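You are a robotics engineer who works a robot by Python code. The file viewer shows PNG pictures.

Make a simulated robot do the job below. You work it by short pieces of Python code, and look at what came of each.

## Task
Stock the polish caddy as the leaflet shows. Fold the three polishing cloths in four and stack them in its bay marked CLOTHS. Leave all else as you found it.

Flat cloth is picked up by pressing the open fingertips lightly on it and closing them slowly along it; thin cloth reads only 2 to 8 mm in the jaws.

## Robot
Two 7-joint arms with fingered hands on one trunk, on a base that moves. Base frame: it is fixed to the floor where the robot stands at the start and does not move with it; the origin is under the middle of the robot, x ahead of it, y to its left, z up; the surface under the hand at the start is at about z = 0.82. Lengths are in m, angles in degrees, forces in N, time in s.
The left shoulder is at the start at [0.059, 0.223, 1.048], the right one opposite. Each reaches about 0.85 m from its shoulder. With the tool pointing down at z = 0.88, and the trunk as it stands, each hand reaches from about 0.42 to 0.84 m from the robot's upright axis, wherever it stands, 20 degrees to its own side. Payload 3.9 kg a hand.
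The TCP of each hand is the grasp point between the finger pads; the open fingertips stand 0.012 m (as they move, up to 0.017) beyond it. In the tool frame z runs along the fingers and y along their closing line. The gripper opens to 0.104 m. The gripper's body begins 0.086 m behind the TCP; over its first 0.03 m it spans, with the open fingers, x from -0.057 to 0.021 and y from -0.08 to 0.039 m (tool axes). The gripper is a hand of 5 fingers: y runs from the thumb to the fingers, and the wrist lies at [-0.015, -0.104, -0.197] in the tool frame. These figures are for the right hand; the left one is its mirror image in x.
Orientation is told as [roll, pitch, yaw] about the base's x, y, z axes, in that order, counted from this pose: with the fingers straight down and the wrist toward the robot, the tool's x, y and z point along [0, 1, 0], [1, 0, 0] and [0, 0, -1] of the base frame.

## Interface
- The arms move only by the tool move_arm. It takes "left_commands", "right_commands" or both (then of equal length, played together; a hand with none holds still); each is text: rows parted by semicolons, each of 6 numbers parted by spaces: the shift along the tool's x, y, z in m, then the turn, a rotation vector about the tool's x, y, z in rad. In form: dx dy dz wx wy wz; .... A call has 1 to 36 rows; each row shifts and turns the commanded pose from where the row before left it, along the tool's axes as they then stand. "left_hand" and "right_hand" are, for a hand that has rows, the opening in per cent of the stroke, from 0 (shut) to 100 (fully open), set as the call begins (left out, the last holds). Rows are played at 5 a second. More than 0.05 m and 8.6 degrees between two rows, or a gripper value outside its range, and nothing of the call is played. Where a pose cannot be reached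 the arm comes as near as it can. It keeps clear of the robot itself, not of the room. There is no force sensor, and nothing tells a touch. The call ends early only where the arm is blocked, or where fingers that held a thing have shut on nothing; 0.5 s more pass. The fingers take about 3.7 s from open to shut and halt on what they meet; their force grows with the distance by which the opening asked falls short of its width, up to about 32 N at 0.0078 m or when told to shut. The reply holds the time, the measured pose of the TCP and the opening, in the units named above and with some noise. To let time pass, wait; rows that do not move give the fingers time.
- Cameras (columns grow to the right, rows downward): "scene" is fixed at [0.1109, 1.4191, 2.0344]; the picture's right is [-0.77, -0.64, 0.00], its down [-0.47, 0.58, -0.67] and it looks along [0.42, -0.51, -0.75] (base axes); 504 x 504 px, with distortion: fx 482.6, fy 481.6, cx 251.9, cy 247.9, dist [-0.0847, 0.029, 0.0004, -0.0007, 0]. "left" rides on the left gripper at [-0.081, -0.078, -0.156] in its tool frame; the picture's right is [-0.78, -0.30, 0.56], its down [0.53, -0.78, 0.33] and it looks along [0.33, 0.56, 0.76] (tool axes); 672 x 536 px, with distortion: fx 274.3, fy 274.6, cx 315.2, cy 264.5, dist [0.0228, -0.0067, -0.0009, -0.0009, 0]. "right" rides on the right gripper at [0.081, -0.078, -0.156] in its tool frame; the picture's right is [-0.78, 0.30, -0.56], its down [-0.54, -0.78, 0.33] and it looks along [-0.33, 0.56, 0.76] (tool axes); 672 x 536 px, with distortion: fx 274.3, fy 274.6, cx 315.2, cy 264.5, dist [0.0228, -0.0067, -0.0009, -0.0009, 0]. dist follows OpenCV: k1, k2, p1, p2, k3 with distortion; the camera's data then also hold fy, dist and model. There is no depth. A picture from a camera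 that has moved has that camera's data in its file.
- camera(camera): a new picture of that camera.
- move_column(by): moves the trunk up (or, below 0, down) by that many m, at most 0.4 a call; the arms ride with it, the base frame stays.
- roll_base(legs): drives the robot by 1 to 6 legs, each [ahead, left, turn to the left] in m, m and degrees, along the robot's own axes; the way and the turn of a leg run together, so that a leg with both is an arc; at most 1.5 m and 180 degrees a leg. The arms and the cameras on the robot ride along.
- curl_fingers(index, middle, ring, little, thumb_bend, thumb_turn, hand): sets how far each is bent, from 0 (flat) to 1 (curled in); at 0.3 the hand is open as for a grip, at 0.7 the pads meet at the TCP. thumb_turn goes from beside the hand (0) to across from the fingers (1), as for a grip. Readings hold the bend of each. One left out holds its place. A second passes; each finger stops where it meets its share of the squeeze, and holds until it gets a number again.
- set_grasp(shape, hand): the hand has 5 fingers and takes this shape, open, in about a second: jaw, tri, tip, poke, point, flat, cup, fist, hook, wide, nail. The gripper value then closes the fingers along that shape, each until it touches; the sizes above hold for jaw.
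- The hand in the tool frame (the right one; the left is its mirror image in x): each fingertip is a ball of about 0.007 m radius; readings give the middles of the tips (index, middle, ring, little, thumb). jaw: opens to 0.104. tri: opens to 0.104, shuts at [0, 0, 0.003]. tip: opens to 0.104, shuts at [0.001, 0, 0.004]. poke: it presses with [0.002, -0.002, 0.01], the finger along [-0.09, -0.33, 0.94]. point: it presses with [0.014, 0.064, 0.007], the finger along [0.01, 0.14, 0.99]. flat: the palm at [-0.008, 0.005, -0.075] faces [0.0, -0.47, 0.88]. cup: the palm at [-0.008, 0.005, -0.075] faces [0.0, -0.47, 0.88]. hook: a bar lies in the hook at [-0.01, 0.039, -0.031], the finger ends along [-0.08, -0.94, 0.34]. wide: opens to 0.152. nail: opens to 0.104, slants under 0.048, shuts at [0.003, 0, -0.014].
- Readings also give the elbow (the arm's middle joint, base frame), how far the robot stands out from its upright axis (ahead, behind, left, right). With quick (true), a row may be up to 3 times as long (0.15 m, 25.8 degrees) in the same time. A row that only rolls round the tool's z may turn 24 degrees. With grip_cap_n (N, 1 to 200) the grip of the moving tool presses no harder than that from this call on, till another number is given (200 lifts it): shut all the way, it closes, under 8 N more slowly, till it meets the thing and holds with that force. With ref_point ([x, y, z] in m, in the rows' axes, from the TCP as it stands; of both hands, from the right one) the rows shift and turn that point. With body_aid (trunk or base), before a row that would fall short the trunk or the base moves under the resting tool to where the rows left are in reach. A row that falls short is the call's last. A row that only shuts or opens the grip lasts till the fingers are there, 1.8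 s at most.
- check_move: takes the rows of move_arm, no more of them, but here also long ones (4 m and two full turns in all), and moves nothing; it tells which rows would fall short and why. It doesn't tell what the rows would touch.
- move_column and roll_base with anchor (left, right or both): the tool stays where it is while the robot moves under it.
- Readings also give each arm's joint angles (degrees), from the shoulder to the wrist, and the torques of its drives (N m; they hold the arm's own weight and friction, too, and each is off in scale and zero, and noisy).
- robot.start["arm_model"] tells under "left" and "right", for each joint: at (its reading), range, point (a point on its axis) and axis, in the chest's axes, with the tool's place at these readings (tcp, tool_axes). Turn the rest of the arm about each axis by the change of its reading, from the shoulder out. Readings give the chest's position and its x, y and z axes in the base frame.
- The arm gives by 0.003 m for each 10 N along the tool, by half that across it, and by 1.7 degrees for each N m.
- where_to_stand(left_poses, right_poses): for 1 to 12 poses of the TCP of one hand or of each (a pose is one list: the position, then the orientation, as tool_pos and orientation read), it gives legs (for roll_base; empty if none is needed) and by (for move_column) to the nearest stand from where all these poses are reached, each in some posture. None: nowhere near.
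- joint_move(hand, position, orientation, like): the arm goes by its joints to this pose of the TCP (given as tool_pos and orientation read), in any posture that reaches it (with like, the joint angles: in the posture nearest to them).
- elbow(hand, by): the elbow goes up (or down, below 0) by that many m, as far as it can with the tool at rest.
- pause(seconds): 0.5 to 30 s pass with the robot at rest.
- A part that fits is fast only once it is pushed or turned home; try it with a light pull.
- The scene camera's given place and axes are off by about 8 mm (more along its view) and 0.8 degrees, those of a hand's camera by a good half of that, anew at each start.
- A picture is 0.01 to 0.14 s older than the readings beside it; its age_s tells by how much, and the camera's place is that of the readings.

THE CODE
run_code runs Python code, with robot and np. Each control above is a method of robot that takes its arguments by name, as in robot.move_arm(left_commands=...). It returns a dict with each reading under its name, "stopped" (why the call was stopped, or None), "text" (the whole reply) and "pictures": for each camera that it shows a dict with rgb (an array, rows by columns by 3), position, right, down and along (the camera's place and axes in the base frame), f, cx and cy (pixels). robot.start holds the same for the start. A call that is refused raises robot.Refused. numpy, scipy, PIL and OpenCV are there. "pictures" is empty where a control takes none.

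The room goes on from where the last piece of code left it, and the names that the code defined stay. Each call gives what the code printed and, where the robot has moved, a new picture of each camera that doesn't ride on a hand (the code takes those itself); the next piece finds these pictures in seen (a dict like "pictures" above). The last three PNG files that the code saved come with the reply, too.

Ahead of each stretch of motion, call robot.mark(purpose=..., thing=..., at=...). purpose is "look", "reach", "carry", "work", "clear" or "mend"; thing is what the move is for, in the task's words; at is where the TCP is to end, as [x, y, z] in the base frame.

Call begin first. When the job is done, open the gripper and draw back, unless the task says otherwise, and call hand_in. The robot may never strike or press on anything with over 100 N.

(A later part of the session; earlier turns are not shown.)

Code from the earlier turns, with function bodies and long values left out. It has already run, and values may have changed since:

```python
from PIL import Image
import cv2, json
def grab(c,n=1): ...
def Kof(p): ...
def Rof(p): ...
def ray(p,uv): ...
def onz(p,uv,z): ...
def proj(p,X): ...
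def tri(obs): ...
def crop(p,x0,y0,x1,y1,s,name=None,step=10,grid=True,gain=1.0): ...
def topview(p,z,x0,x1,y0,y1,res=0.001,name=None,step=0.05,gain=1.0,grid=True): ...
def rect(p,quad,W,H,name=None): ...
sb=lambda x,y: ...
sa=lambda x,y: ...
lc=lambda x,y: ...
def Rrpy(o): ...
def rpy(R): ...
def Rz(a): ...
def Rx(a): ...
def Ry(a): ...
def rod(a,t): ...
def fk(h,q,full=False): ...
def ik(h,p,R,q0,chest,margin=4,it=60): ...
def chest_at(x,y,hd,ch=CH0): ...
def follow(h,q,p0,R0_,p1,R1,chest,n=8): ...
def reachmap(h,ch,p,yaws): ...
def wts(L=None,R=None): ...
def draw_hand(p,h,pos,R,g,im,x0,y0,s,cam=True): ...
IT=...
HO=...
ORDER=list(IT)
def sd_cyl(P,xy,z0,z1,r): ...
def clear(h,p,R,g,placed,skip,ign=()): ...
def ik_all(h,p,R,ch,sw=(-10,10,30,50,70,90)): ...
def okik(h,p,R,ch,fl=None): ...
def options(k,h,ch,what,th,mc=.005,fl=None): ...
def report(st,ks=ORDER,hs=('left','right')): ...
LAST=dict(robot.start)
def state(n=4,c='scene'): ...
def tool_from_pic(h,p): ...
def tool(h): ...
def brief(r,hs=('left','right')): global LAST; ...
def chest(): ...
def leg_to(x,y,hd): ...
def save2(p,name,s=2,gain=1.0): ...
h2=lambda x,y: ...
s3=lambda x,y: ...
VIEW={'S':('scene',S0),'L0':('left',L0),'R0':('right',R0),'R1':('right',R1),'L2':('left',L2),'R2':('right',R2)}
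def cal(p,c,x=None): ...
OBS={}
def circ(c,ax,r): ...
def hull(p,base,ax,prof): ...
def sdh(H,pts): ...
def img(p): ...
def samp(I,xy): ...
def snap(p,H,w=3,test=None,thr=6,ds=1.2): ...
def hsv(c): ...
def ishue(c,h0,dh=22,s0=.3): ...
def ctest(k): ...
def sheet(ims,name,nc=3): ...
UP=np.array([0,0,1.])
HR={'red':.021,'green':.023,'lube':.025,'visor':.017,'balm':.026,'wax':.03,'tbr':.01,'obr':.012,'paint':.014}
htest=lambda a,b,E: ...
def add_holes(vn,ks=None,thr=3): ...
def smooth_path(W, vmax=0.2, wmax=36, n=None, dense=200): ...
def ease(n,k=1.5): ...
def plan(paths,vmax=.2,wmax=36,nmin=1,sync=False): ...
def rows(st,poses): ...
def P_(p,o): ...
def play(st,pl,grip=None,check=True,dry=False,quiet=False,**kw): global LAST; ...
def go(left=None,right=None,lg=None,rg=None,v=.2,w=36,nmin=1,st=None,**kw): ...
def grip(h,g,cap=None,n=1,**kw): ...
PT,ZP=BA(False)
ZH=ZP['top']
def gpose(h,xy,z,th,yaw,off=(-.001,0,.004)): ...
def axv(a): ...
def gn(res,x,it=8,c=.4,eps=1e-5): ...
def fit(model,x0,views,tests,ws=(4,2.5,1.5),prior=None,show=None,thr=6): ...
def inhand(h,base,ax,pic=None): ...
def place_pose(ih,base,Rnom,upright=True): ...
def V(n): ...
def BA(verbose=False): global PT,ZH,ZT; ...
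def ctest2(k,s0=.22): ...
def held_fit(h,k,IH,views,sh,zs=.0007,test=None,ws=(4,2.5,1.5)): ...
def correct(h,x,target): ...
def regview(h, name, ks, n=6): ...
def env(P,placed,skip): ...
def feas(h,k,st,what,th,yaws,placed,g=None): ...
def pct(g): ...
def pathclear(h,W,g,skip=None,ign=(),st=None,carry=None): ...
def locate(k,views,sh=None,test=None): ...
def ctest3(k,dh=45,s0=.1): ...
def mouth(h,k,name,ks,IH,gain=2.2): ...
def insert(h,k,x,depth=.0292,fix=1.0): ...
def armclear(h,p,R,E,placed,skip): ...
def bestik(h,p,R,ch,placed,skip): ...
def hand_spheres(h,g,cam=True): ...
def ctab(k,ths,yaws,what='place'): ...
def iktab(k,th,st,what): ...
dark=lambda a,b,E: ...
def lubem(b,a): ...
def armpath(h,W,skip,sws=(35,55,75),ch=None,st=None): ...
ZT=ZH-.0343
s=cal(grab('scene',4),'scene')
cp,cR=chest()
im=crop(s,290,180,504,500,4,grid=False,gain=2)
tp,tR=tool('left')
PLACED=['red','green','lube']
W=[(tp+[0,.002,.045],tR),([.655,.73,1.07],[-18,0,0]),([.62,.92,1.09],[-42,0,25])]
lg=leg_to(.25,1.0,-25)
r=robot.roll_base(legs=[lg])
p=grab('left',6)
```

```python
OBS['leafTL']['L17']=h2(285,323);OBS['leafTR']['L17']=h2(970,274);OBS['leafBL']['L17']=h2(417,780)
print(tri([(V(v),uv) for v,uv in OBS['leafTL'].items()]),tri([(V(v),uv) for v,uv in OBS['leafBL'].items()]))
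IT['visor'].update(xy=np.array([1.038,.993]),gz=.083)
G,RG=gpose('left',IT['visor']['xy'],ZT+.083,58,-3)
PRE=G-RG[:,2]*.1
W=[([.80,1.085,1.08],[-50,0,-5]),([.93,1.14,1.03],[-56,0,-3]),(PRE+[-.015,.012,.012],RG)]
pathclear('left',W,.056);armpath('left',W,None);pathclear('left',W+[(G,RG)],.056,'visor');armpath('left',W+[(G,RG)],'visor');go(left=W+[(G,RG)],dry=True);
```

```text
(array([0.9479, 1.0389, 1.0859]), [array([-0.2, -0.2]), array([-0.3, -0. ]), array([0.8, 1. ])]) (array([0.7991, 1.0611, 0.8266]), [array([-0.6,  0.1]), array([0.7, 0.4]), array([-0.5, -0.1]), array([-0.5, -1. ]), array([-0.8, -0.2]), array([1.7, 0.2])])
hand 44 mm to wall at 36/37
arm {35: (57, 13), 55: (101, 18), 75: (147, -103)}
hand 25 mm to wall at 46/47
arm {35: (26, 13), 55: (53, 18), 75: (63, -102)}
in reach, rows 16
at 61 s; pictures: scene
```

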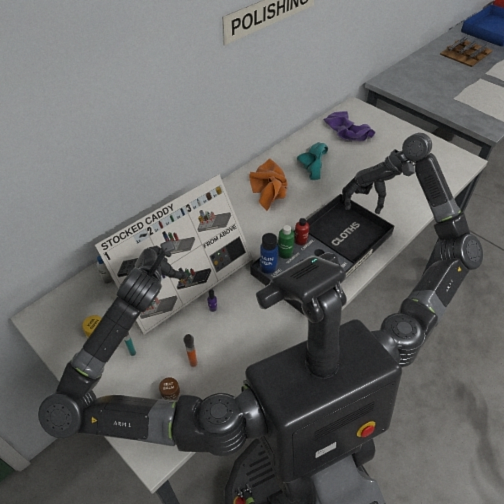

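```python
r=go(left=W,v=.16,lg=pct(.056))
p=grab('left',6);VIEW['L18']=('left',p);save2(p,'a.png',gain=1.4)
```

```text
t 64.7 stopped: None base [0.2431, 0.996, -25.0] chest [0.2627, 0.9873, 1.0561]
  left [1.0277 1.0928 0.9737] [-58.   -0.2  -3.1] gap 0.0553 q [72.2, 60.8, -40.0, 66.4, 102.7, -51.3, 31.1] el [0.652, 1.361, 0.985]
  NOTE ["left joints allow a turn about the tool's z of: [60.0, -80.0]"]
at 65 s; pictures: scene, a.png
```

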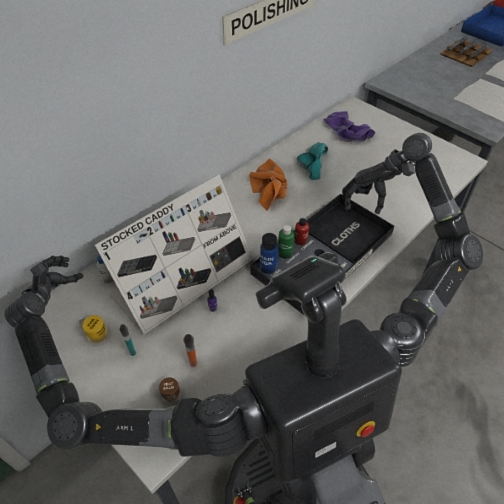

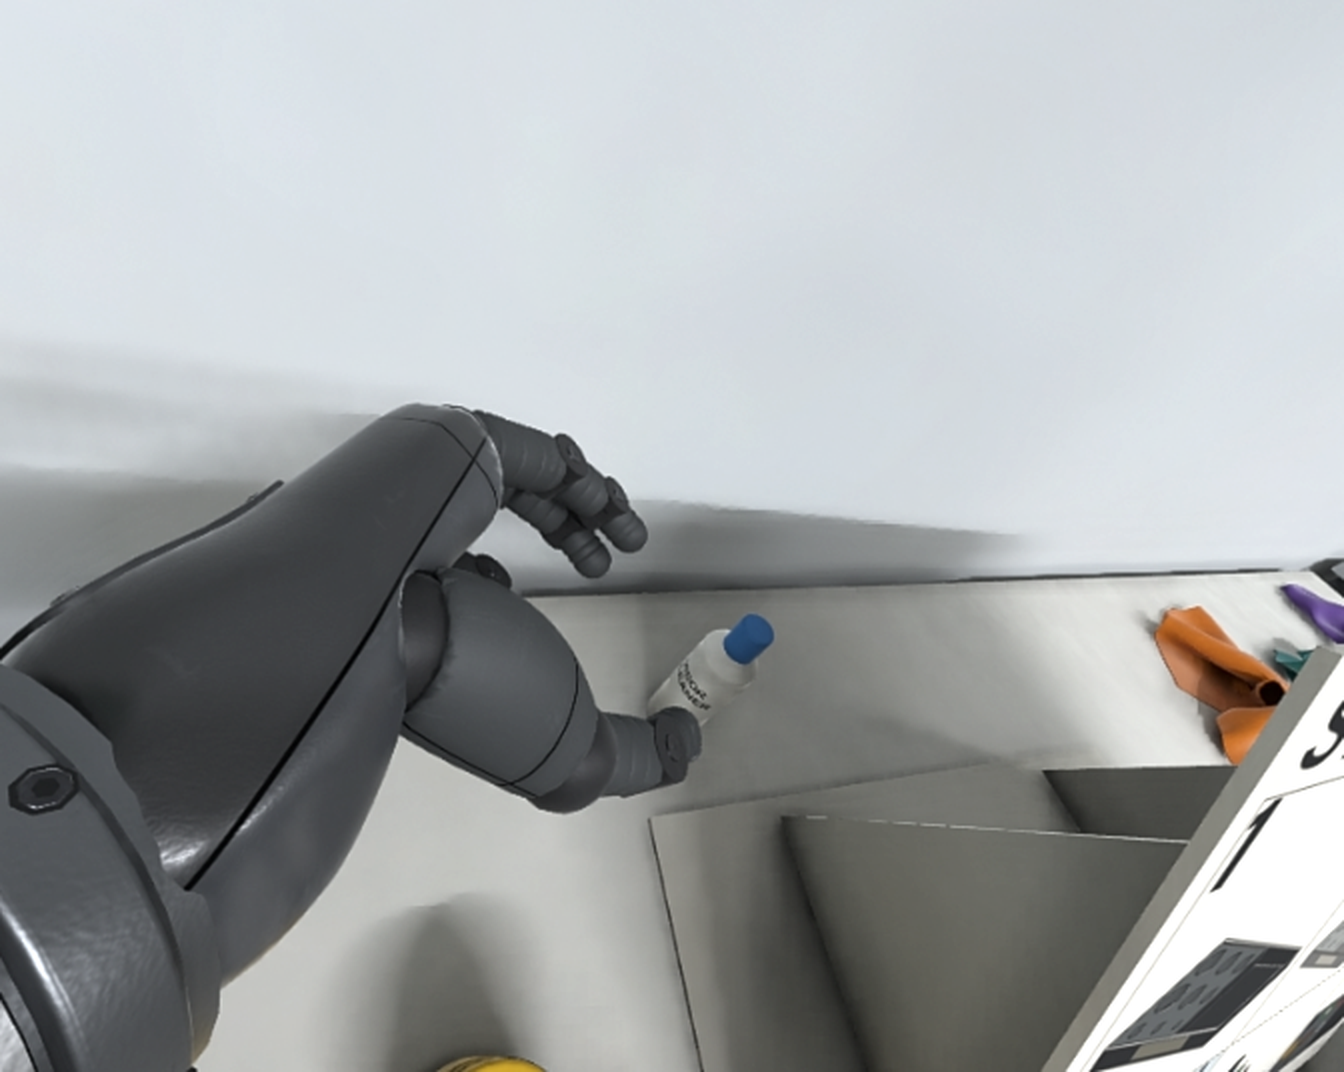

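```python
p=V('L18');s=cal(grab('scene',8),'scene');VIEW['S18']=('scene',s)
print('strut foot',onz(p,h2(783,817),ZT+.003),'plate corner',onz(p,h2(650,819),ZT+.003))
X,e=tri([(p,h2(757,631)),(s,sa(232,215))]);print(X,e)
blue=lambda a,b,E: ishue(a,212,25,.35)&~ishue(b,212,25,.3)
white=lambda a,b,E:(hsv(a)[:,1]<.2)&(a.mean(1)>60)&(hsv(b)[:,1]<.2)&(b.mean(1)>50)
sh=[]
x,inf=fit(lambda x:[(np.r_[x[:2],ZT],UP,[(0,x[2]),(x[3],x[2])]),(np.r_[x[:2],ZT],UP,[(x[6],x[4]),(x[5],x[4])])],[*X[:2],.016,.08,.009,X[2]-ZT,.088],[p,s],[white,blue],show=sh,thr=2,ws=(2.5,1.5,1.2),prior=lambda x:[(x[2]-.0158)/.0003,(x[6]-x[3]-.008)/.003]);print(x,inf,fit.sd);sheet(sh,'b.png')
```

```text
strut foot [0.9658 0.9516 0.8252] plate corner [0.9885 1.0335 0.8252]
[1.0385 0.9967 0.9286] [array([ 0.4, -1. ]), array([0.1, 0.3])]
[1.0389 0.9959 0.0164 0.0767 0.0088 0.1053 0.0862] (179, 0.12) [0.0002 0.0004 0.0001 0.0007 0.0001 0.0005 0.0005]
at 65 s; pictures: b.png
```

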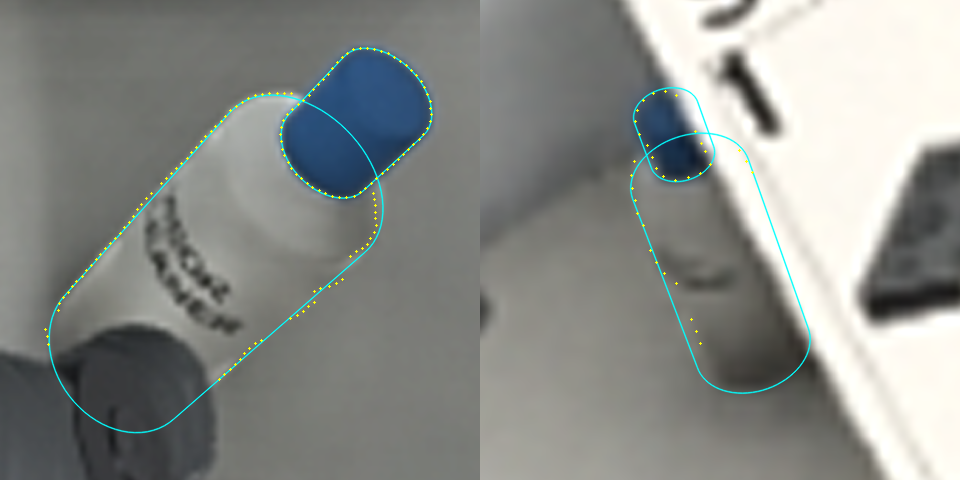

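```python
IT['visor'].update(xy=x[:2],prof=[(0,.016),(x[3],.016)],capprof=[(x[6],x[4]),(x[5],x[4])],h=x[5],cap=(.08,.009),gz=.066,r=.016)
_env=env
def env(P,placed,skip):
    D=_env(P,placed,skip)
    a=np.array([.966,.952,ZT]);b=np.array([.90,.96,1.0]);u=(b-a)/np.linalg.norm(b-a);t=np.clip((P-a)@u,0,np.linalg.norm(b-a));D['strut']=np.linalg.norm(P-a-np.outer(t,u),axis=1)-.005
    return D
ctab('visor',(42,46,50,54,58),range(-30,16,5),'pick');ctab('visor',(42,46,50,54,58),range(0,61,10),'place')
print([(th,y,bestik('left',*gpose('left',IT['visor']['xy'],ZT+.066,th,y),chest(),PLACED,'visor')) for th,y in((46,-15),(50,-10),(50,-5))])
```

```text
visor pick      -30  -25  -20  -15  -10   -5    0    5   10   15
      th  42   14   14   13    5   -2  -10  -18  -24  -26  -27
      th  46   13   14   15   17    9    0   -8  -17  -25  -29
      th  50   12   13   15   17   20   12    3   -6  -15  -25
      th  54   12   13   15   17   20   23   15    5   -4  -14
      th  58   11   13   14   17   19   23   25   16    6   -3
visor place        0   10   20   30   40   50   60
      th  42    2   10   13   13   13   13   13
      th  46    4    9   12   12   12   12   12
      th  50    6    9    9    9    9    9    9
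      th  54    5    5    5    5    5    5    5
      th  58    2    2    2    2    2    2    2
[(46, -15, (np.float64(47.406368955794846), np.float64(0.04558367223966023))), (50, -10, (np.float64(53.472503227172155), np.float64(0.0458457905808731))), (50, -5, (np.float64(59.839000276714174), np.float64(0.05828352290987408)))]
at 65 s; pictures: none, as the robot has not moved
```

```python
G,RG=gpose('left',IT['visor']['xy'],ZT+.066,48,-13)
W=[(G-RG[:,2]*.06,Rrpy([-51,0,-10])),(G-RG[:,2]*.025,RG),(G,RG)]
pathclear('left',W,.056,'visor');pathclear('left',W[:2],.056,None);armpath('left',W,'visor')
r=go(left=W,v=.09)
p=grab('left',6);VIEW['L19']=('left',p);sh=[]
def vism(b,a): return [(b,a,IT['visor']['prof']),(b,a,IT['visor']['capprof'])]
x,inf=fit(lambda x:vism(np.r_[x[:2],ZT],UP),IT['visor']['xy'],[V('L19')],[white,blue],show=sh,thr=2);print(x,inf)
tp,tR=tool('left');print(tR.T@(np.r_[x,ZT+.066]-tp));sheet(sh,'b.png');save2(p,'a.png',gain=1.4)
```

```text
hand 13 mm to wall at 7/13
hand 13 mm to wall at 7/11
arm {35: (33, 48), 55: (50, 48), 75: (64, 40)}
t 66.9 stopped: None base [0.2432, 0.996, -25.0] chest [0.263, 0.9866, 1.0561]
  left [1.0396 0.9976 0.8913] [-47.9   0.1 -12.9] gap 0.0553 q [77.1, 45.4, -47.7, 53.3, 97.0, -53.0, 19.1] el [0.691, 1.281, 0.97]
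  NOTE ["left joints allow a turn about the tool's z of: [40.0, -70.0]"]
[1.0389 0.9964] (126, 0.2)
[ 0.0013 -0.0004  0.0031]
at 67 s; pictures: scene, b.png, a.png
```

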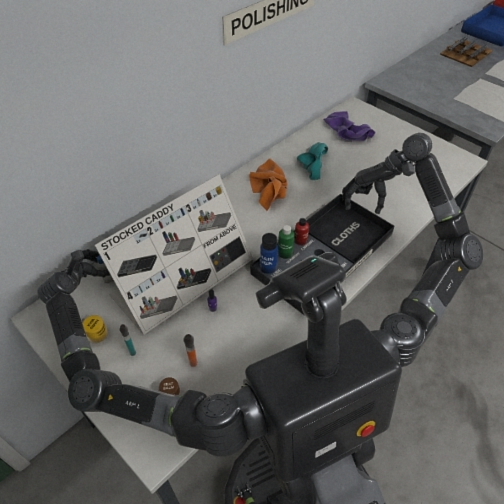

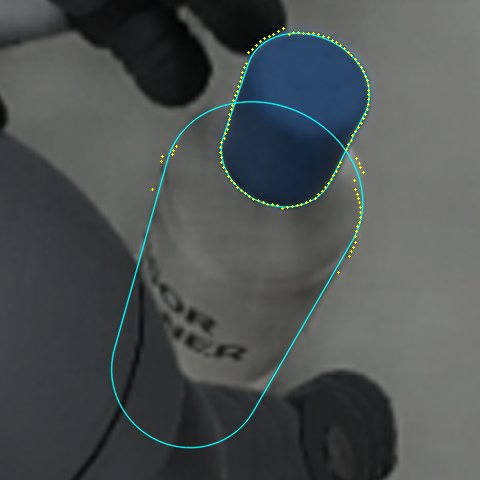

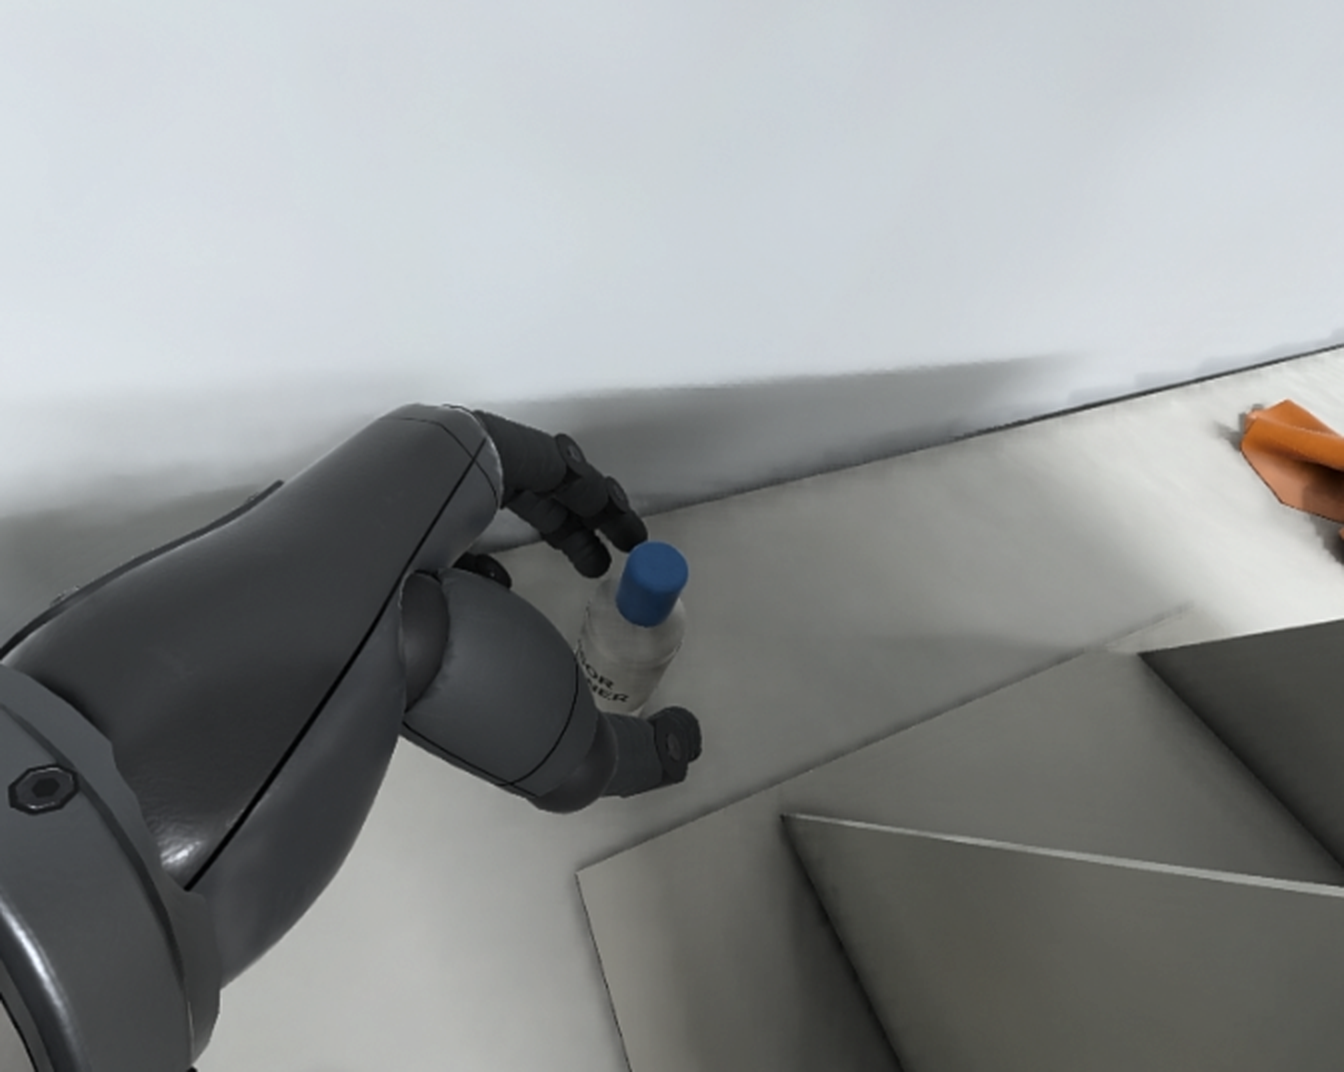

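```python
r=grip('left',0,cap=9)
p=grab('left',5);sh=[]
x5,inf=fit(lambda x:vism(np.r_[x[:2],ZT],axv(x[2:4])),[*x,0,0],[cal(p,'left')],[white,blue],prior=lambda y:np.r_[y[2:4]/.02,(y[:2]-x)/.001],show=sh,thr=2);print(x5,inf)
IH=inhand('left',np.r_[x5[:2],ZT],axv(x5[2:4]),p);sheet(sh,'b.png')
tp,tR=tool('left')
W=[(tp+[.001,.012,.02],tR),([1.035,1.07,.96],[-48,0,-10]),([.99,1.135,1.02],[-48,0,-5]),([.88,1.14,1.07],[-48,0,0]),([.78,1.05,1.08],[-48,0,0]),([.735,.94,1.075],[-48,0,0])]
pathclear('left',W,.035,'visor',carry=IH);armpath('left',W,'visor');go(left=W,dry=True);
```

```text
t 69.1 stopped: None base [0.2431, 0.996, -25.0] chest [0.2631, 0.9867, 1.056]
  left [1.0397 0.9979 0.8915] [-47.9   0.2 -12.9] gap 0.0276 q [77.1, 45.4, -47.6, 53.3, 97.0, -53.0, 19.1] el [0.691, 1.281, 0.97]
  NOTE ["left joints allow a turn about the tool's z of: [40.0, -70.0]"]
  tips [[-0.0086, 0.0186, 0.0029], [0.0086, 0.0203, 0.0039], [0.024, -0.0071, -0.0596], [0.0355, -0.0081, -0.0645], [0.0003, -0.0222, 0.0027]] bend [0.62, 0.6, 0.98, 0.99, 0.59, 1.0]
[1.0369 0.9967 0.0117 0.0061] (127, 0.22)
hand 21 mm to leaf at 0/51; load 50 mm to tbr at 34
arm {35: (37, 8), 55: (56, 11), 75: (70, -101)}
in reach, rows 17
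at 69 s; pictures: scene, b.png
```

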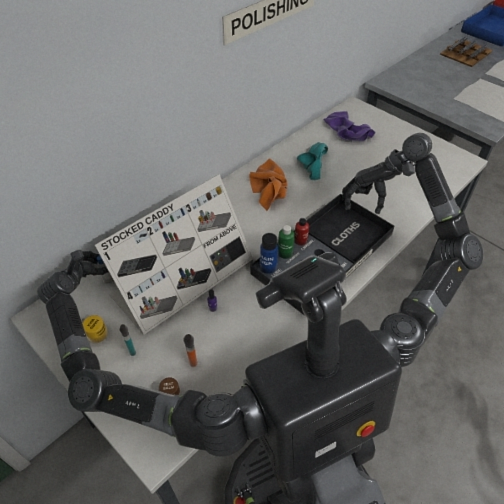

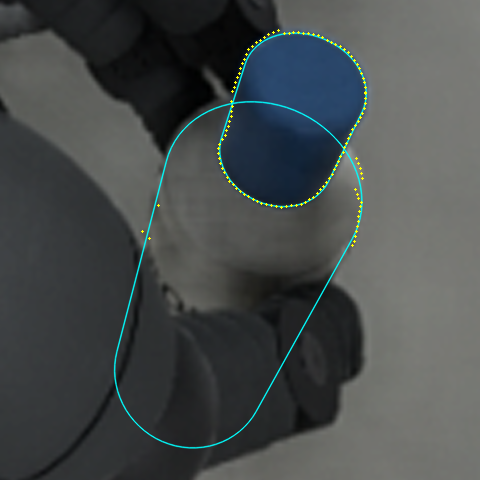

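```python
def armpts(h):
    cp,cR=chest();p,R,pts,_=fk(h,LAST[h+'_joint angles'],True);pts=pts@cR.T+cp
    P=np.r_[[pts[1]+(pts[3]-pts[1])*t for t in np.linspace(0,1,7)],[pts[3]+(pts[5]-pts[3])*t for t in np.linspace(0,1,7)]]
    tp,tR=tool(h);S=hand_spheres(h,LAST[h+'_finger_gap'])
    return np.r_[np.c_[P,np.full(len(P),.06)],np.c_[S[:,:3]@tR.T+tp,S[:,3]]]
def legclear(lg,skip=None,load=None):
    b=np.array(LAST['robot x, y, heading']);A=np.r_[armpts('left'),armpts('right')]
    if load is not None:
        tp,tR=tool(load[0]);A=np.r_[A,[np.r_[tp+tR@load[1][0],IT[skip]['r']]]]
    rel=(A[:,:3]-[b[0],b[1],0])@Rz(b[2]);best=(9,)
    for t in np.linspace(0,1,25):
        th=np.radians(lg[2])*t+1e-9;d=np.array([[np.sin(th),-(1-np.cos(th))],[1-np.cos(th),np.sin(th)]])/th@np.array(lg[:2])*t
        o=Rz(b[2])@np.r_[d,0]+[b[0],b[1],0];P=rel@Rz(b[2]+lg[2]*t).T+o
        for k,dd in env(P,PLACED,skip).items():
            if (dd-A[:,3]).min()<best[0]: best=((dd-A[:,3]).min(),k,round(t,2))
    print('leg',lg,'clear',best);return best[0]
robot.mark(purpose='carry',thing='visor bottle',at=[*HO['visor'].tolist(),.895])
r=go(left=W,v=.16)
lg=leg_to(.04,.58,-3)
if legclear(lg,'visor',('left',IH))>.025: r=robot.roll_base(legs=[lg]);brief(r)
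```

```text
t 73.5 stopped: None base [0.2431, 0.996, -25.0] chest [0.2627, 0.9862, 1.0547]
  left [0.7352 0.9395 1.0748] [-48.   -0.1   0.1] gap 0.0269 q [91.6, 60.3, -44.7, 132.8, 68.6, -83.0, 109.2] el [0.666, 1.352, 1.038]
  NOTE ["left joints allow a turn about the tool's z of: [60.0, -80.0]"]
leg [-0.097, -0.4556, 22.0] clear (np.float64(0.08894084136724588), 'paint', np.float64(0.21))
t 76.5 stopped: None base [0.0423, 0.5781, -3.4] chest [0.0608, 0.576, 1.0547]
  left [0.5182 0.7073 1.0745] [-48.1  -0.1  21.6] gap 0.0263 q [91.4, 60.5, -44.6, 132.7, 68.7, -82.8, 109.1] el [0.301, 1.064, 1.038]
  right [0.4632 0.1707 1.0696] [15.3  0.  45.7] gap 0.0687 q [98.8, 67.8, -47.1, 80.3, 115.5, -105.1, -17.8] el [0.206, 0.045, 1.06]
at 76 s; pictures: scene
```

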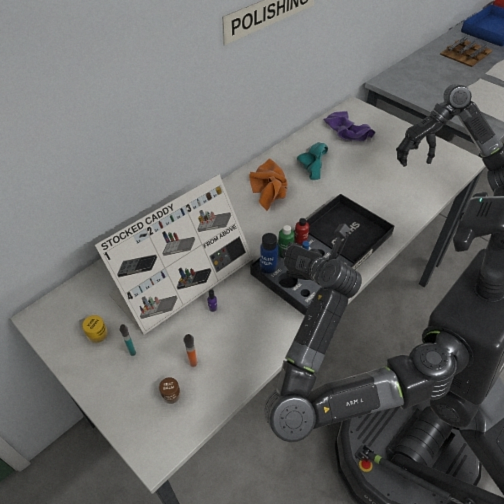

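```python
T,RT=place_pose(IH,np.r_[HO['visor'],ZH+.008],Rrpy([-48,0,30]))
W=[([.535,.59,1.0],[-48,0,27]),(T+[-.004,.006,.025],RT),(T,RT)]
WR=[([.61,.29,.95],[38,0,45])]
pathclear('left',W,.032,'visor',carry=IH);pathclear('right',WR,.069)
print(clear('left',T-[0,0,.037],RT,.044,PLACED,'visor'))
r=go(left=W,right=WR,v=.15)
pl_=regview('left','L20',['tbr','obr','paint']);pr=regview('right','R20',['tbr','obr','paint','balm','wax'])
save2(pl_,'a.png',gain=1.3);save2(pr,'c.png',gain=1.3)
```

```text
hand 21 mm to green at 22/23; load 34 mm to caddy at 18
hand 68 mm to caddy at 20/21
(np.float64(0.013067300648961805), 'caddy')
t 79.9 stopped: None base [0.0423, 0.5781, -3.4] chest [0.0627, 0.5743, 1.0537]
  left [0.5734 0.5146 0.9345] [-47.2  -0.5  29.7] gap 0.0253 q [85.2, 22.8, -72.9, 119.7, 26.4, -93.0, 133.0] el [0.419, 0.887, 0.975]
  right [0.61   0.2888 0.9503] [38.1  0.1 45.2] gap 0.0687 q [90.4, 38.8, -52.4, 48.4, 113.6, -97.3, -20.8] el [0.338, 0.143, 1.016]
  NOTE ["left joints allow a turn about the tool's z of: [360.0, -60.0]", "right joints allow a turn about the tool's z of: [130.0, -20.0]"]
reg [49, 18, 3] 0.32 [ 0.4  1.4 -0.1] [ 0.07 -0.02  0.04]
reg [22, 24, 9, 16, 17] 0.1 [-0.1  0.1  0.1] [ 0.04 -0.   -0.  ]
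at 80 s; pictures: scene, a.png, c.png
```

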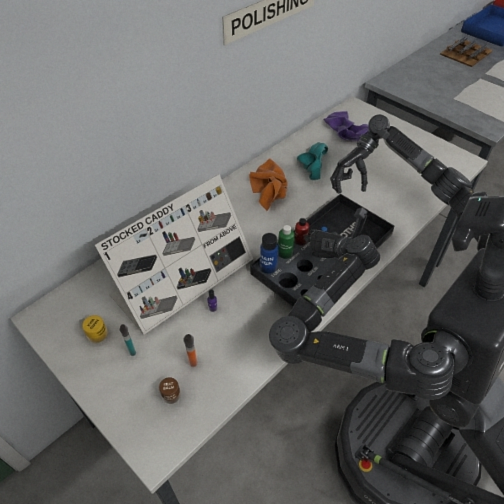

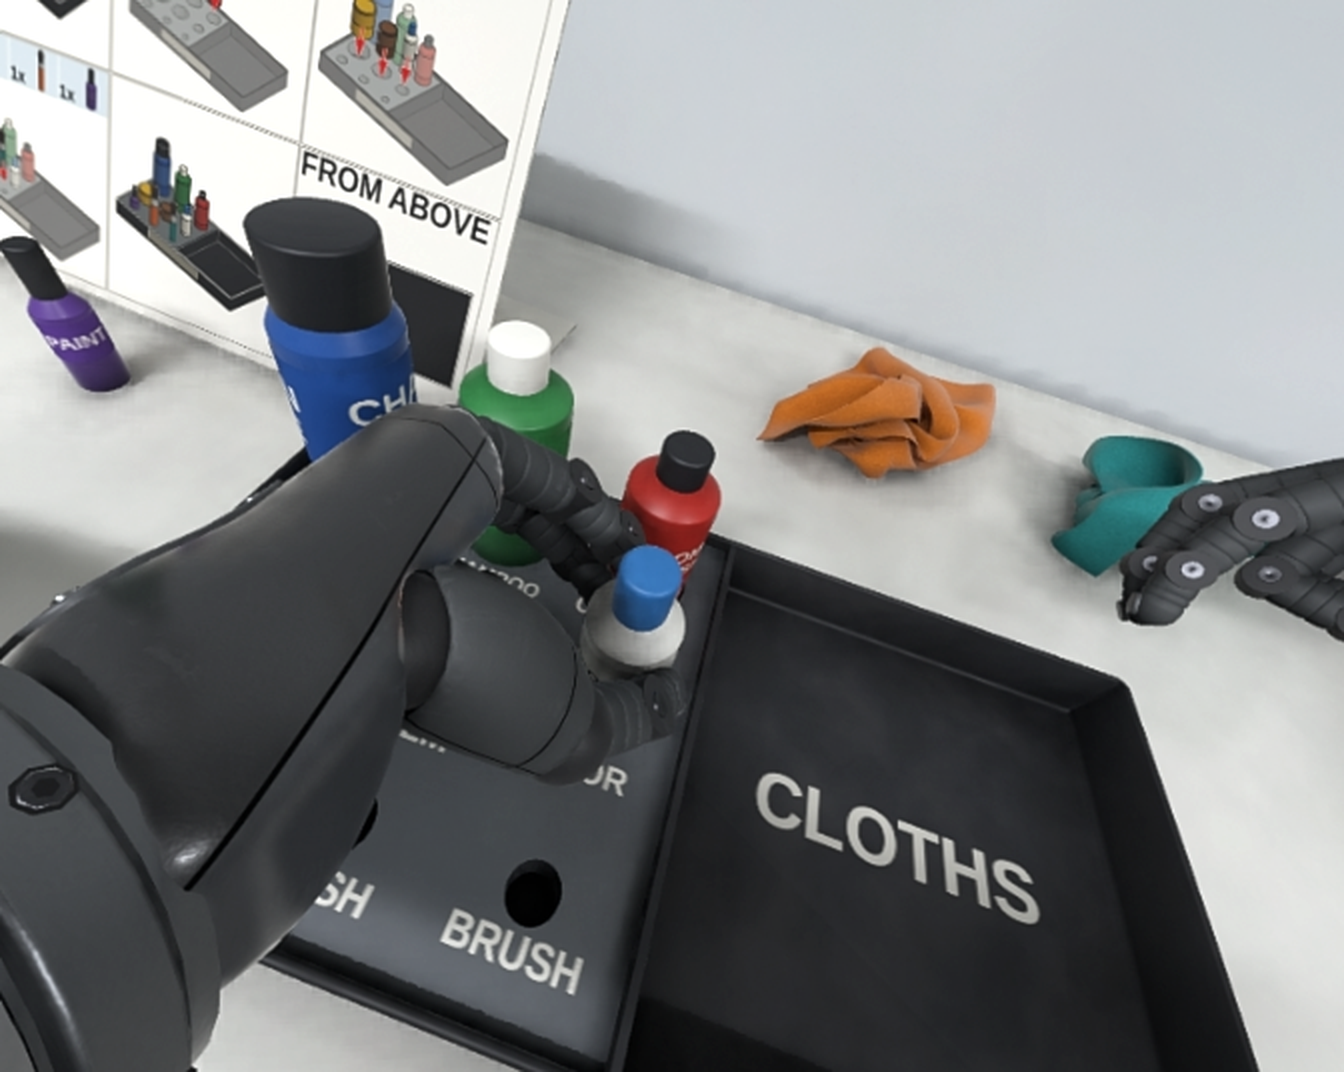

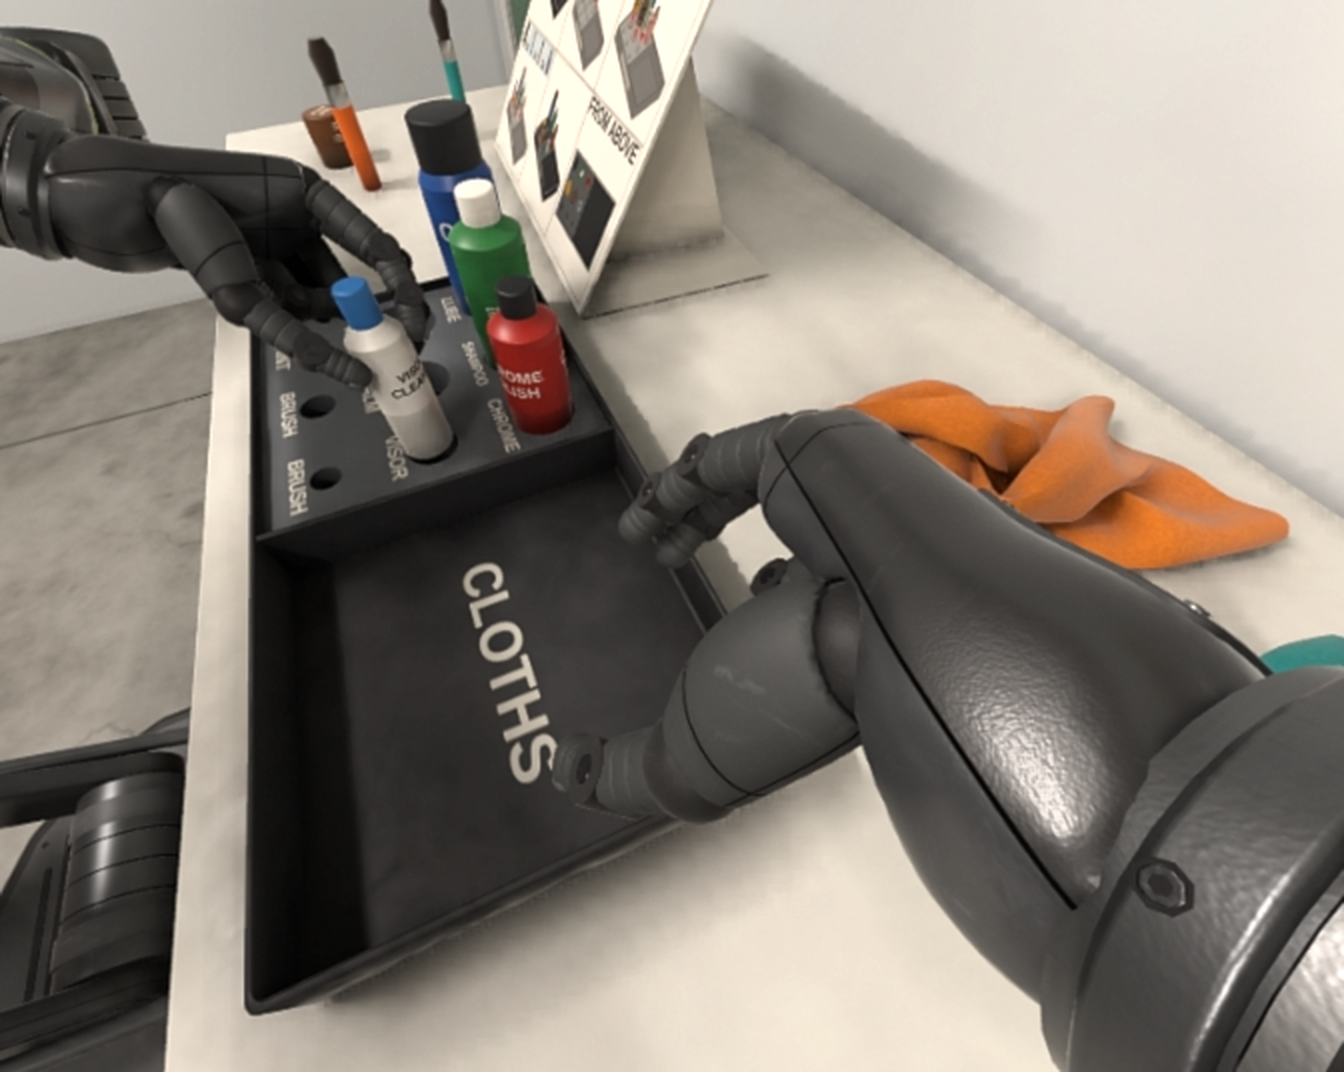

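```python
def held_fit2(h,k,IH,views,mod,tests,sh,zs=.001,ws=(4,2.5,1.5),thr=4):
    tp,tR=tool(h);b=tp+tR@IH[0];a=tR@IH[1];x0=np.r_[b,a[:2]/a[2]]
    x,inf=fit(lambda x:mod(x[:3],axv(x[3:5])),x0,views,tests,ws=ws,show=sh,thr=thr,prior=lambda x:(x-x0)/[.004,.004,zs,.05,.05])
    print('foot-hole mm',((x[:3]-np.r_[HO[k],ZH])*1000).round(1),'tilt deg',np.degrees(x[3:]).round(1),'moved',((x-x0)[:3]*1000).round(1),inf,(fit.sd*1000).round(1));return x
pl_=regview('left','L20',['tbr']);sh=[]
white2=lambda a,b,E:(hsv(a)[:,1]<.25)&(a.mean(1)>65)&(a.mean(1)>b.mean(1)+20)
s=cal(grab('scene',8),'scene')
xa=held_fit2('left','visor',IH,[pl_,pr],vism,[white2,blue],sh,zs=.002)
xb=held_fit2('left','visor',IH,[pr],vism,[white2,blue],sh,zs=.002);sheet(sh,'b.png')
```

```text
reg [49] 0.33 [ 0.5  1.3 -0.2] [ 0.07 -0.02  0.03]
foot-hole mm [-0.9 -4.4  9.1] tilt deg [-1.1  2.5] moved [-0.8 -4.   0.4] (284, 0.28) [0.1 0.3 0.1 1.8 2.9]
foot-hole mm [-0.6 -5.8 10.4] tilt deg [-1.5  1.4] moved [-0.5 -5.5  1.7] (156, 0.18) [0.2 0.8 0.6 2.  7.8]
at 80 s; pictures: b.png
```

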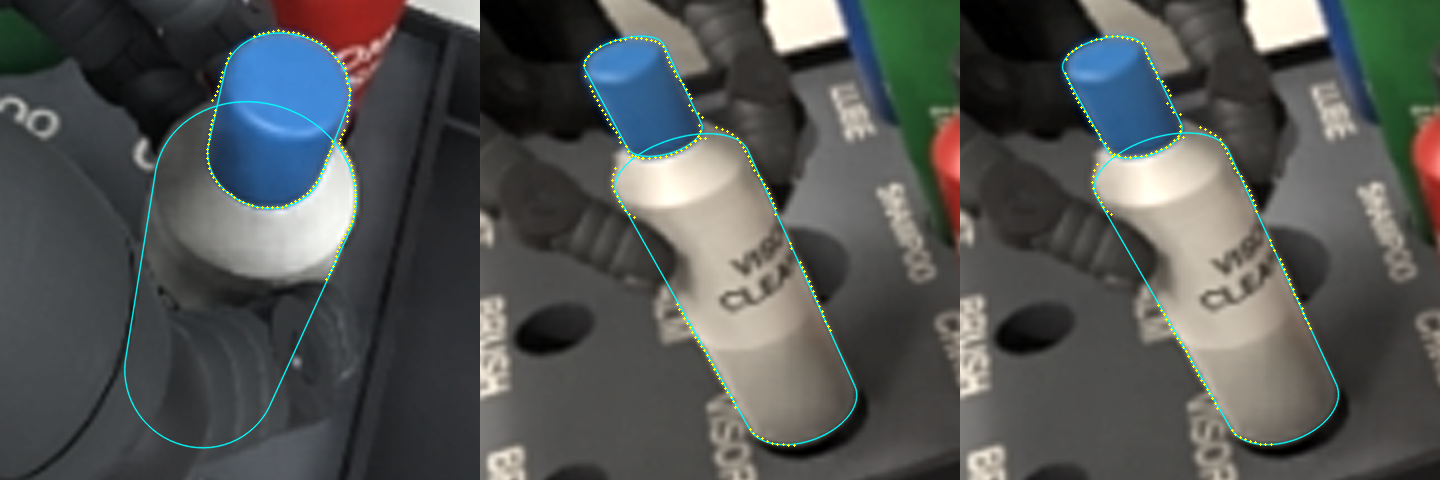

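```python
xa[4]=np.radians(2.2)
T,RT,IH=correct('left',xa,np.r_[HO['visor'],ZH+.0025])
r=go(left=[(T,RT)],v=.03,nmin=2)
def ringview(p,k,z,half=22,gain=2.2):
    c=proj(p,np.r_[HO[k],ZH]);o=c-half;sc=240/half;im=crop(p,o[0],o[1],o[0]+2*half+.01,o[1]+2*half+.01,sc,grid=False,gain=gain)[:480,:480].copy();a=im.copy()
    for cc,rr,col in((np.r_[HO[k],ZH],HR[k],(255,255,0)),(np.r_[HO[k],z],IT[k]['prof'][0][1],(0,255,255))):
        uv=proj(p,circ(cc,UP,rr));cv2.polylines(im,[((uv-o)*sc*16).astype(np.int32)],True,col,1,cv2.LINE_AA,4)
    return [a,im]
pl_=regview('left','L21',['tbr']);pr=regview('right','R21',['tbr','obr']);sh=[]
white3=lambda a,b,E:(hsv(a)[:,1]<.3)&(a.mean(1)>50)&(a.mean(1)>b.mean(1)+15)
xa=held_fit2('left','visor',IH,[pl_,pr],vism,[white3,blue],sh,zs=.001,ws=(1.5,1.2));sheet(sh+ringview(pr,'visor',xa[2]),'b.png',2)
```

```text
t 81.0 stopped: None base [0.0423, 0.5781, -3.4] chest [0.0627, 0.5742, 1.0537]
  left [0.5756 0.5164 0.9274] [-45.1  -0.7  29.7] gap 0.0253 q [85.3, 22.5, -73.2, 118.6, 27.3, -93.5, 131.6] el [0.419, 0.886, 0.976]
  NOTE ["left joints allow a turn about the tool's z of: [360.0, -60.0]"]
reg [50] 0.3 [ 0.6  1.2 -0.1] [ 0.06 -0.03  0.03]
reg [22, 24] 0.08 [-0.   0.2  0. ] [ 0.02 -0.    0.01]
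foot-hole mm [0.5 0.5 1.9] tilt deg [-0.2  0.1] moved [0.3 0.7 0.1] (295, 0.22) [0.1 0.2 0.1 1.6 2.5]
at 81 s; pictures: scene, b.png
```

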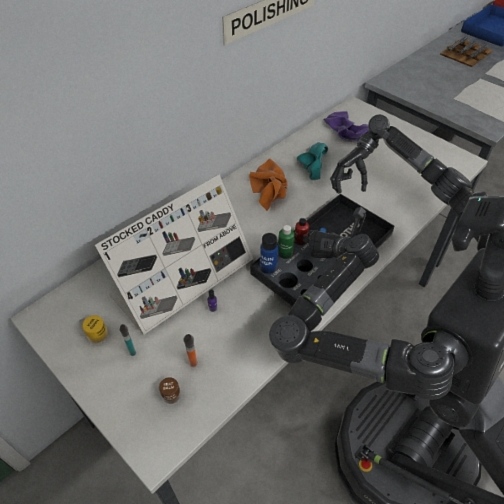

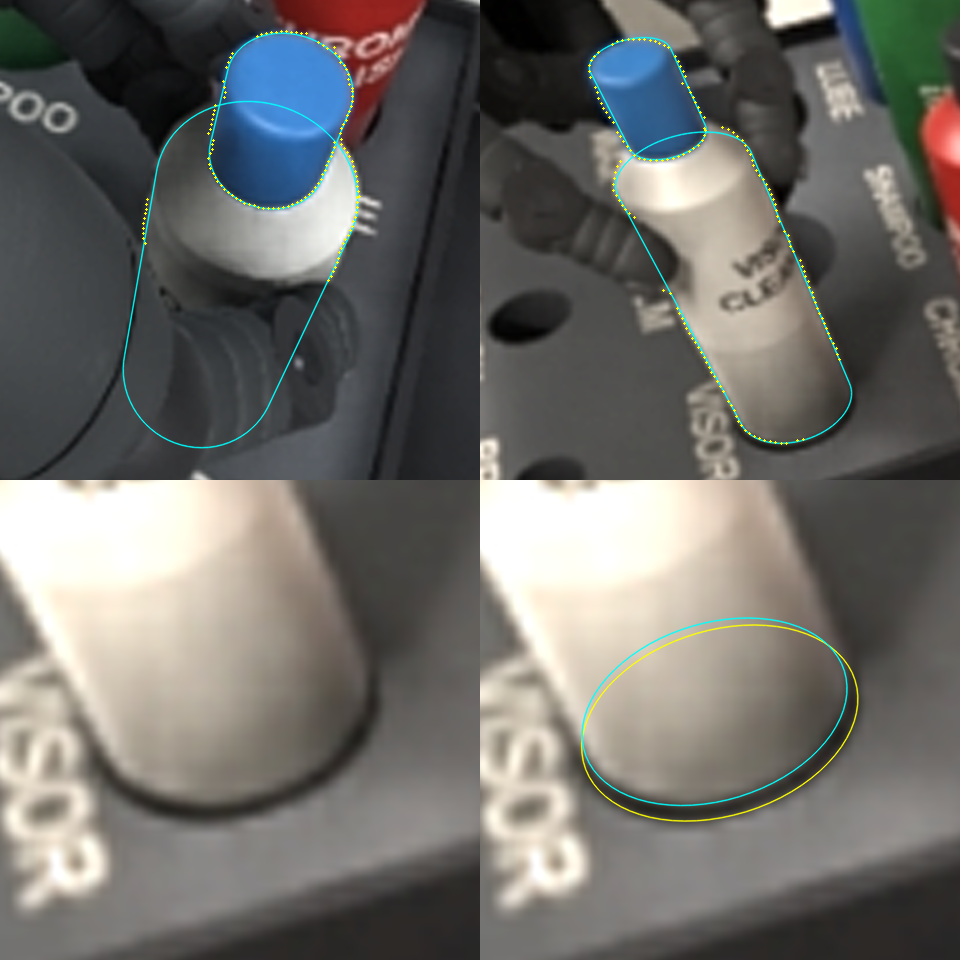

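```python
insert('left','visor',xa,fix=.6)
p=grab('right',3);crop(p,100,90,320,280,4,'c.png',grid=False,gain=1.8);
```

```text
t 82.7 stopped: None base [0.0423, 0.5781, -3.4] chest [0.0622, 0.5743, 1.0548]
  left [0.5754 0.5157 0.8975] [-45.2  -0.7  29.7] gap 0.0253 q [82.4, 23.1, -76.4, 118.4, 23.2, -90.9, 133.3] el [0.414, 0.889, 0.961]
  NOTE ["left joints allow a turn about the tool's z of: [360.0, -60.0]"]
dtq [-1.51  0.79 -0.87  0.35  0.23 -0.08 -0.02] short mm [ 0.1 -0.4  1.2]
at 83 s; pictures: scene, b.png, c.png
```

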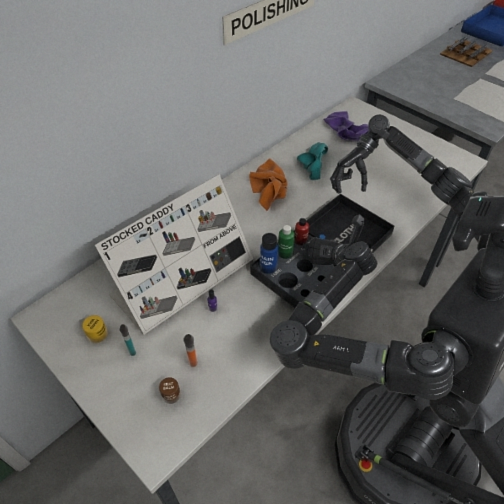

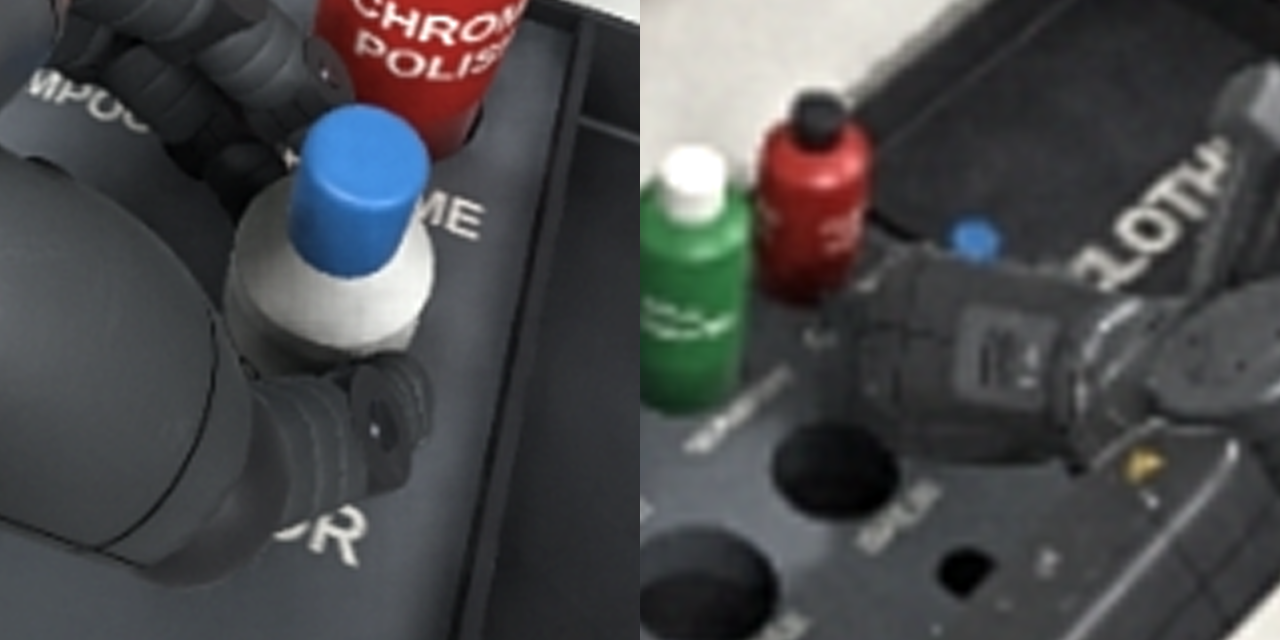

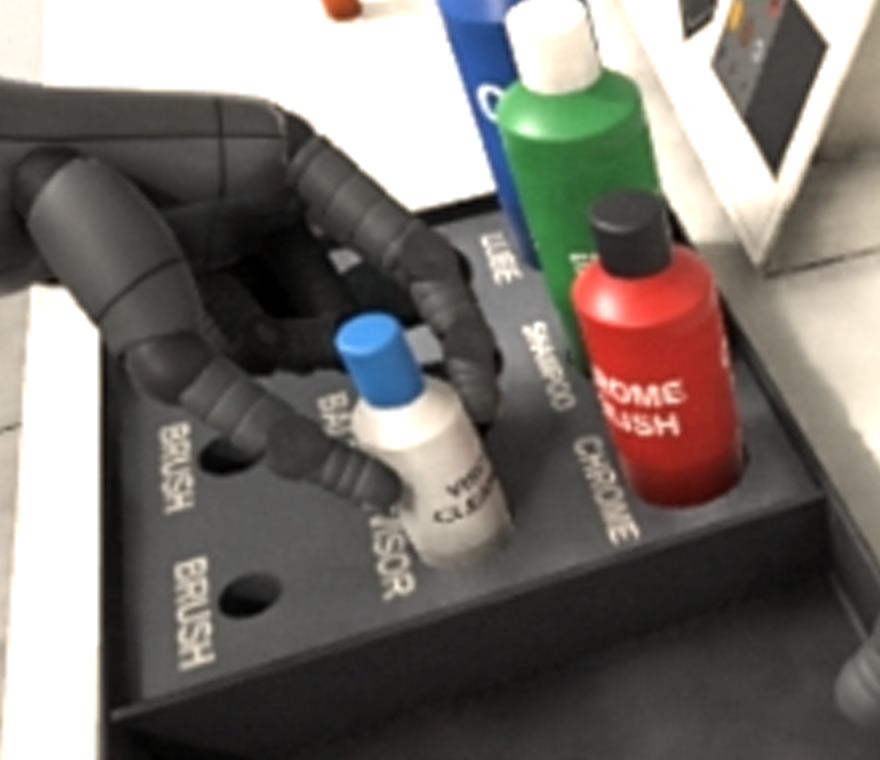

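```python
tp,tR=tool('left')
robot.mark(purpose='clear',thing='visor bottle',at=(tp-tR[:,2]*.05).tolist())
r=grip('left',pct(.046))
PLACED=ORDER[:4]
IT['balm']['gz']=.043
x,inf=fit(lambda x:[(np.r_[x[:2],ZT],UP,[(0,x[2]),(x[3],x[4])])],[*PT['balmtop'][:2],.0245,.052,.0245],[V('L13'),V('L8')],[ctest3('balm',25,.15)]);print(x,inf)
IT['balm'].update(xy=x[:2],prof=[(0,.0241),(x[3],x[4])],h=x[3])
G,RG=gpose('left',IT['balm']['xy'],ZT+.043,13,35)
W=[(tp-tR[:,2]*.03+[-.004,0,.008],tR),([.52,.60,.99],[-38,0,28]),([.50,.85,1.02],[-22,0,30]),([.55,1.09,1.0],[-13,0,35]),(G+[-.012,.008,.05],RG)]
pathclear('left',W[:2],.05);pathclear('left',W[2:],.072,st=P_(*W[1]));armpath('left',W+[(G,RG)],'balm')
robot.mark(purpose='reach',thing='seat balm tin',at=G.tolist())
go(left=W,dry=True);
```

```text
t 84.4 stopped: None base [0.0423, 0.5781, -3.4] chest [0.0622, 0.5742, 1.0548]
  left [0.5755 0.5154 0.8963] [-45.1  -0.7  29.7] gap 0.0454 q [82.3, 23.1, -76.5, 118.3, 23.2, -90.8, 133.3] el [0.414, 0.889, 0.961]
  NOTE ["left joints allow a turn about the tool's z of: [360.0, -60.0]"]
  tips [[-0.0095, 0.0298, 0.004], [0.0079, 0.0301, 0.0043], [0.0251, -0.0068, -0.0573], [0.0362, -0.0097, -0.0633], [0.0005, -0.0325, 0.0034]] bend [0.53, 0.52, 0.96, 0.97, 0.53, 1.0]
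[0.6108 1.1386 0.0248 0.0514 0.0247] (220, 0.13)
hand 5 mm to visor at 0/14
hand 36 mm to balm at 52/53
arm {35: (5, -16), 55: (14, -4), 75: (72, -101)}
in reach, rows 21
at 84 s; pictures: scene
```

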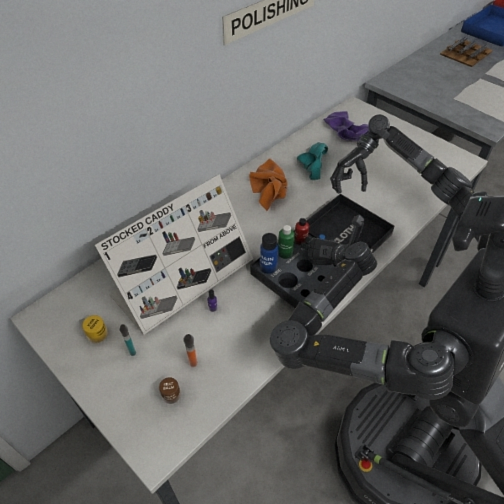

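```python
r=go(left=W,lg=pct(.072),v=.2)
p=grab('left',5);VIEW['L22']=('left',p);sh=[]
x=locate('balm',[V('L22')],sh,ctest3('balm',25,.15));IT['balm']['xy']=x
G,RG=gpose('left',x,ZT+.043,13,35)
r=go(left=[(G+[-.003,.003,.02],RG),(G,RG)],v=.1)
p=grab('left',5);x=locate('balm',[cal(p,'left')],sh,ctest3('balm',25,.15));tp,tR=tool('left');off=tR.T@(np.r_[x,ZT+.043]-tp);print(off)
sheet(sh,'b.png');save2(V('L22'),'a.png')
```

```text
t 89.7 stopped: None base [0.0423, 0.5781, -3.4] chest [0.0616, 0.5765, 1.0546]
  left [0.5961 1.1469 0.9208] [-12.8   0.   35.2] gap 0.0739 q [78.2, 84.3, -54.3, 83.0, 72.8, -67.0, 41.5] el [0.18, 1.117, 1.041]
  NOTE ["left joints allow a turn about the tool's z of: [90.0, -110.0]"]
balm [0.612  1.1394] [1.2 0.7] (122, 0.12)
t 91.1 stopped: None base [0.0423, 0.5781, -3.4] chest [0.0617, 0.5765, 1.0545]
  left [0.6122 1.1387 0.8692] [-12.8   0.1  35.1] gap 0.0739 q [77.6, 82.7, -62.4, 82.2, 71.5, -58.9, 45.0] el [0.189, 1.115, 1.035]
  NOTE ["left joints allow a turn about the tool's z of: [80.0, -110.0]"]
balm [0.6119 1.1394] [-0.1  0. ] (61, 0.54)
[0.0016 0.0002 0.0037]
at 91 s; pictures: scene, b.png, a.png
```

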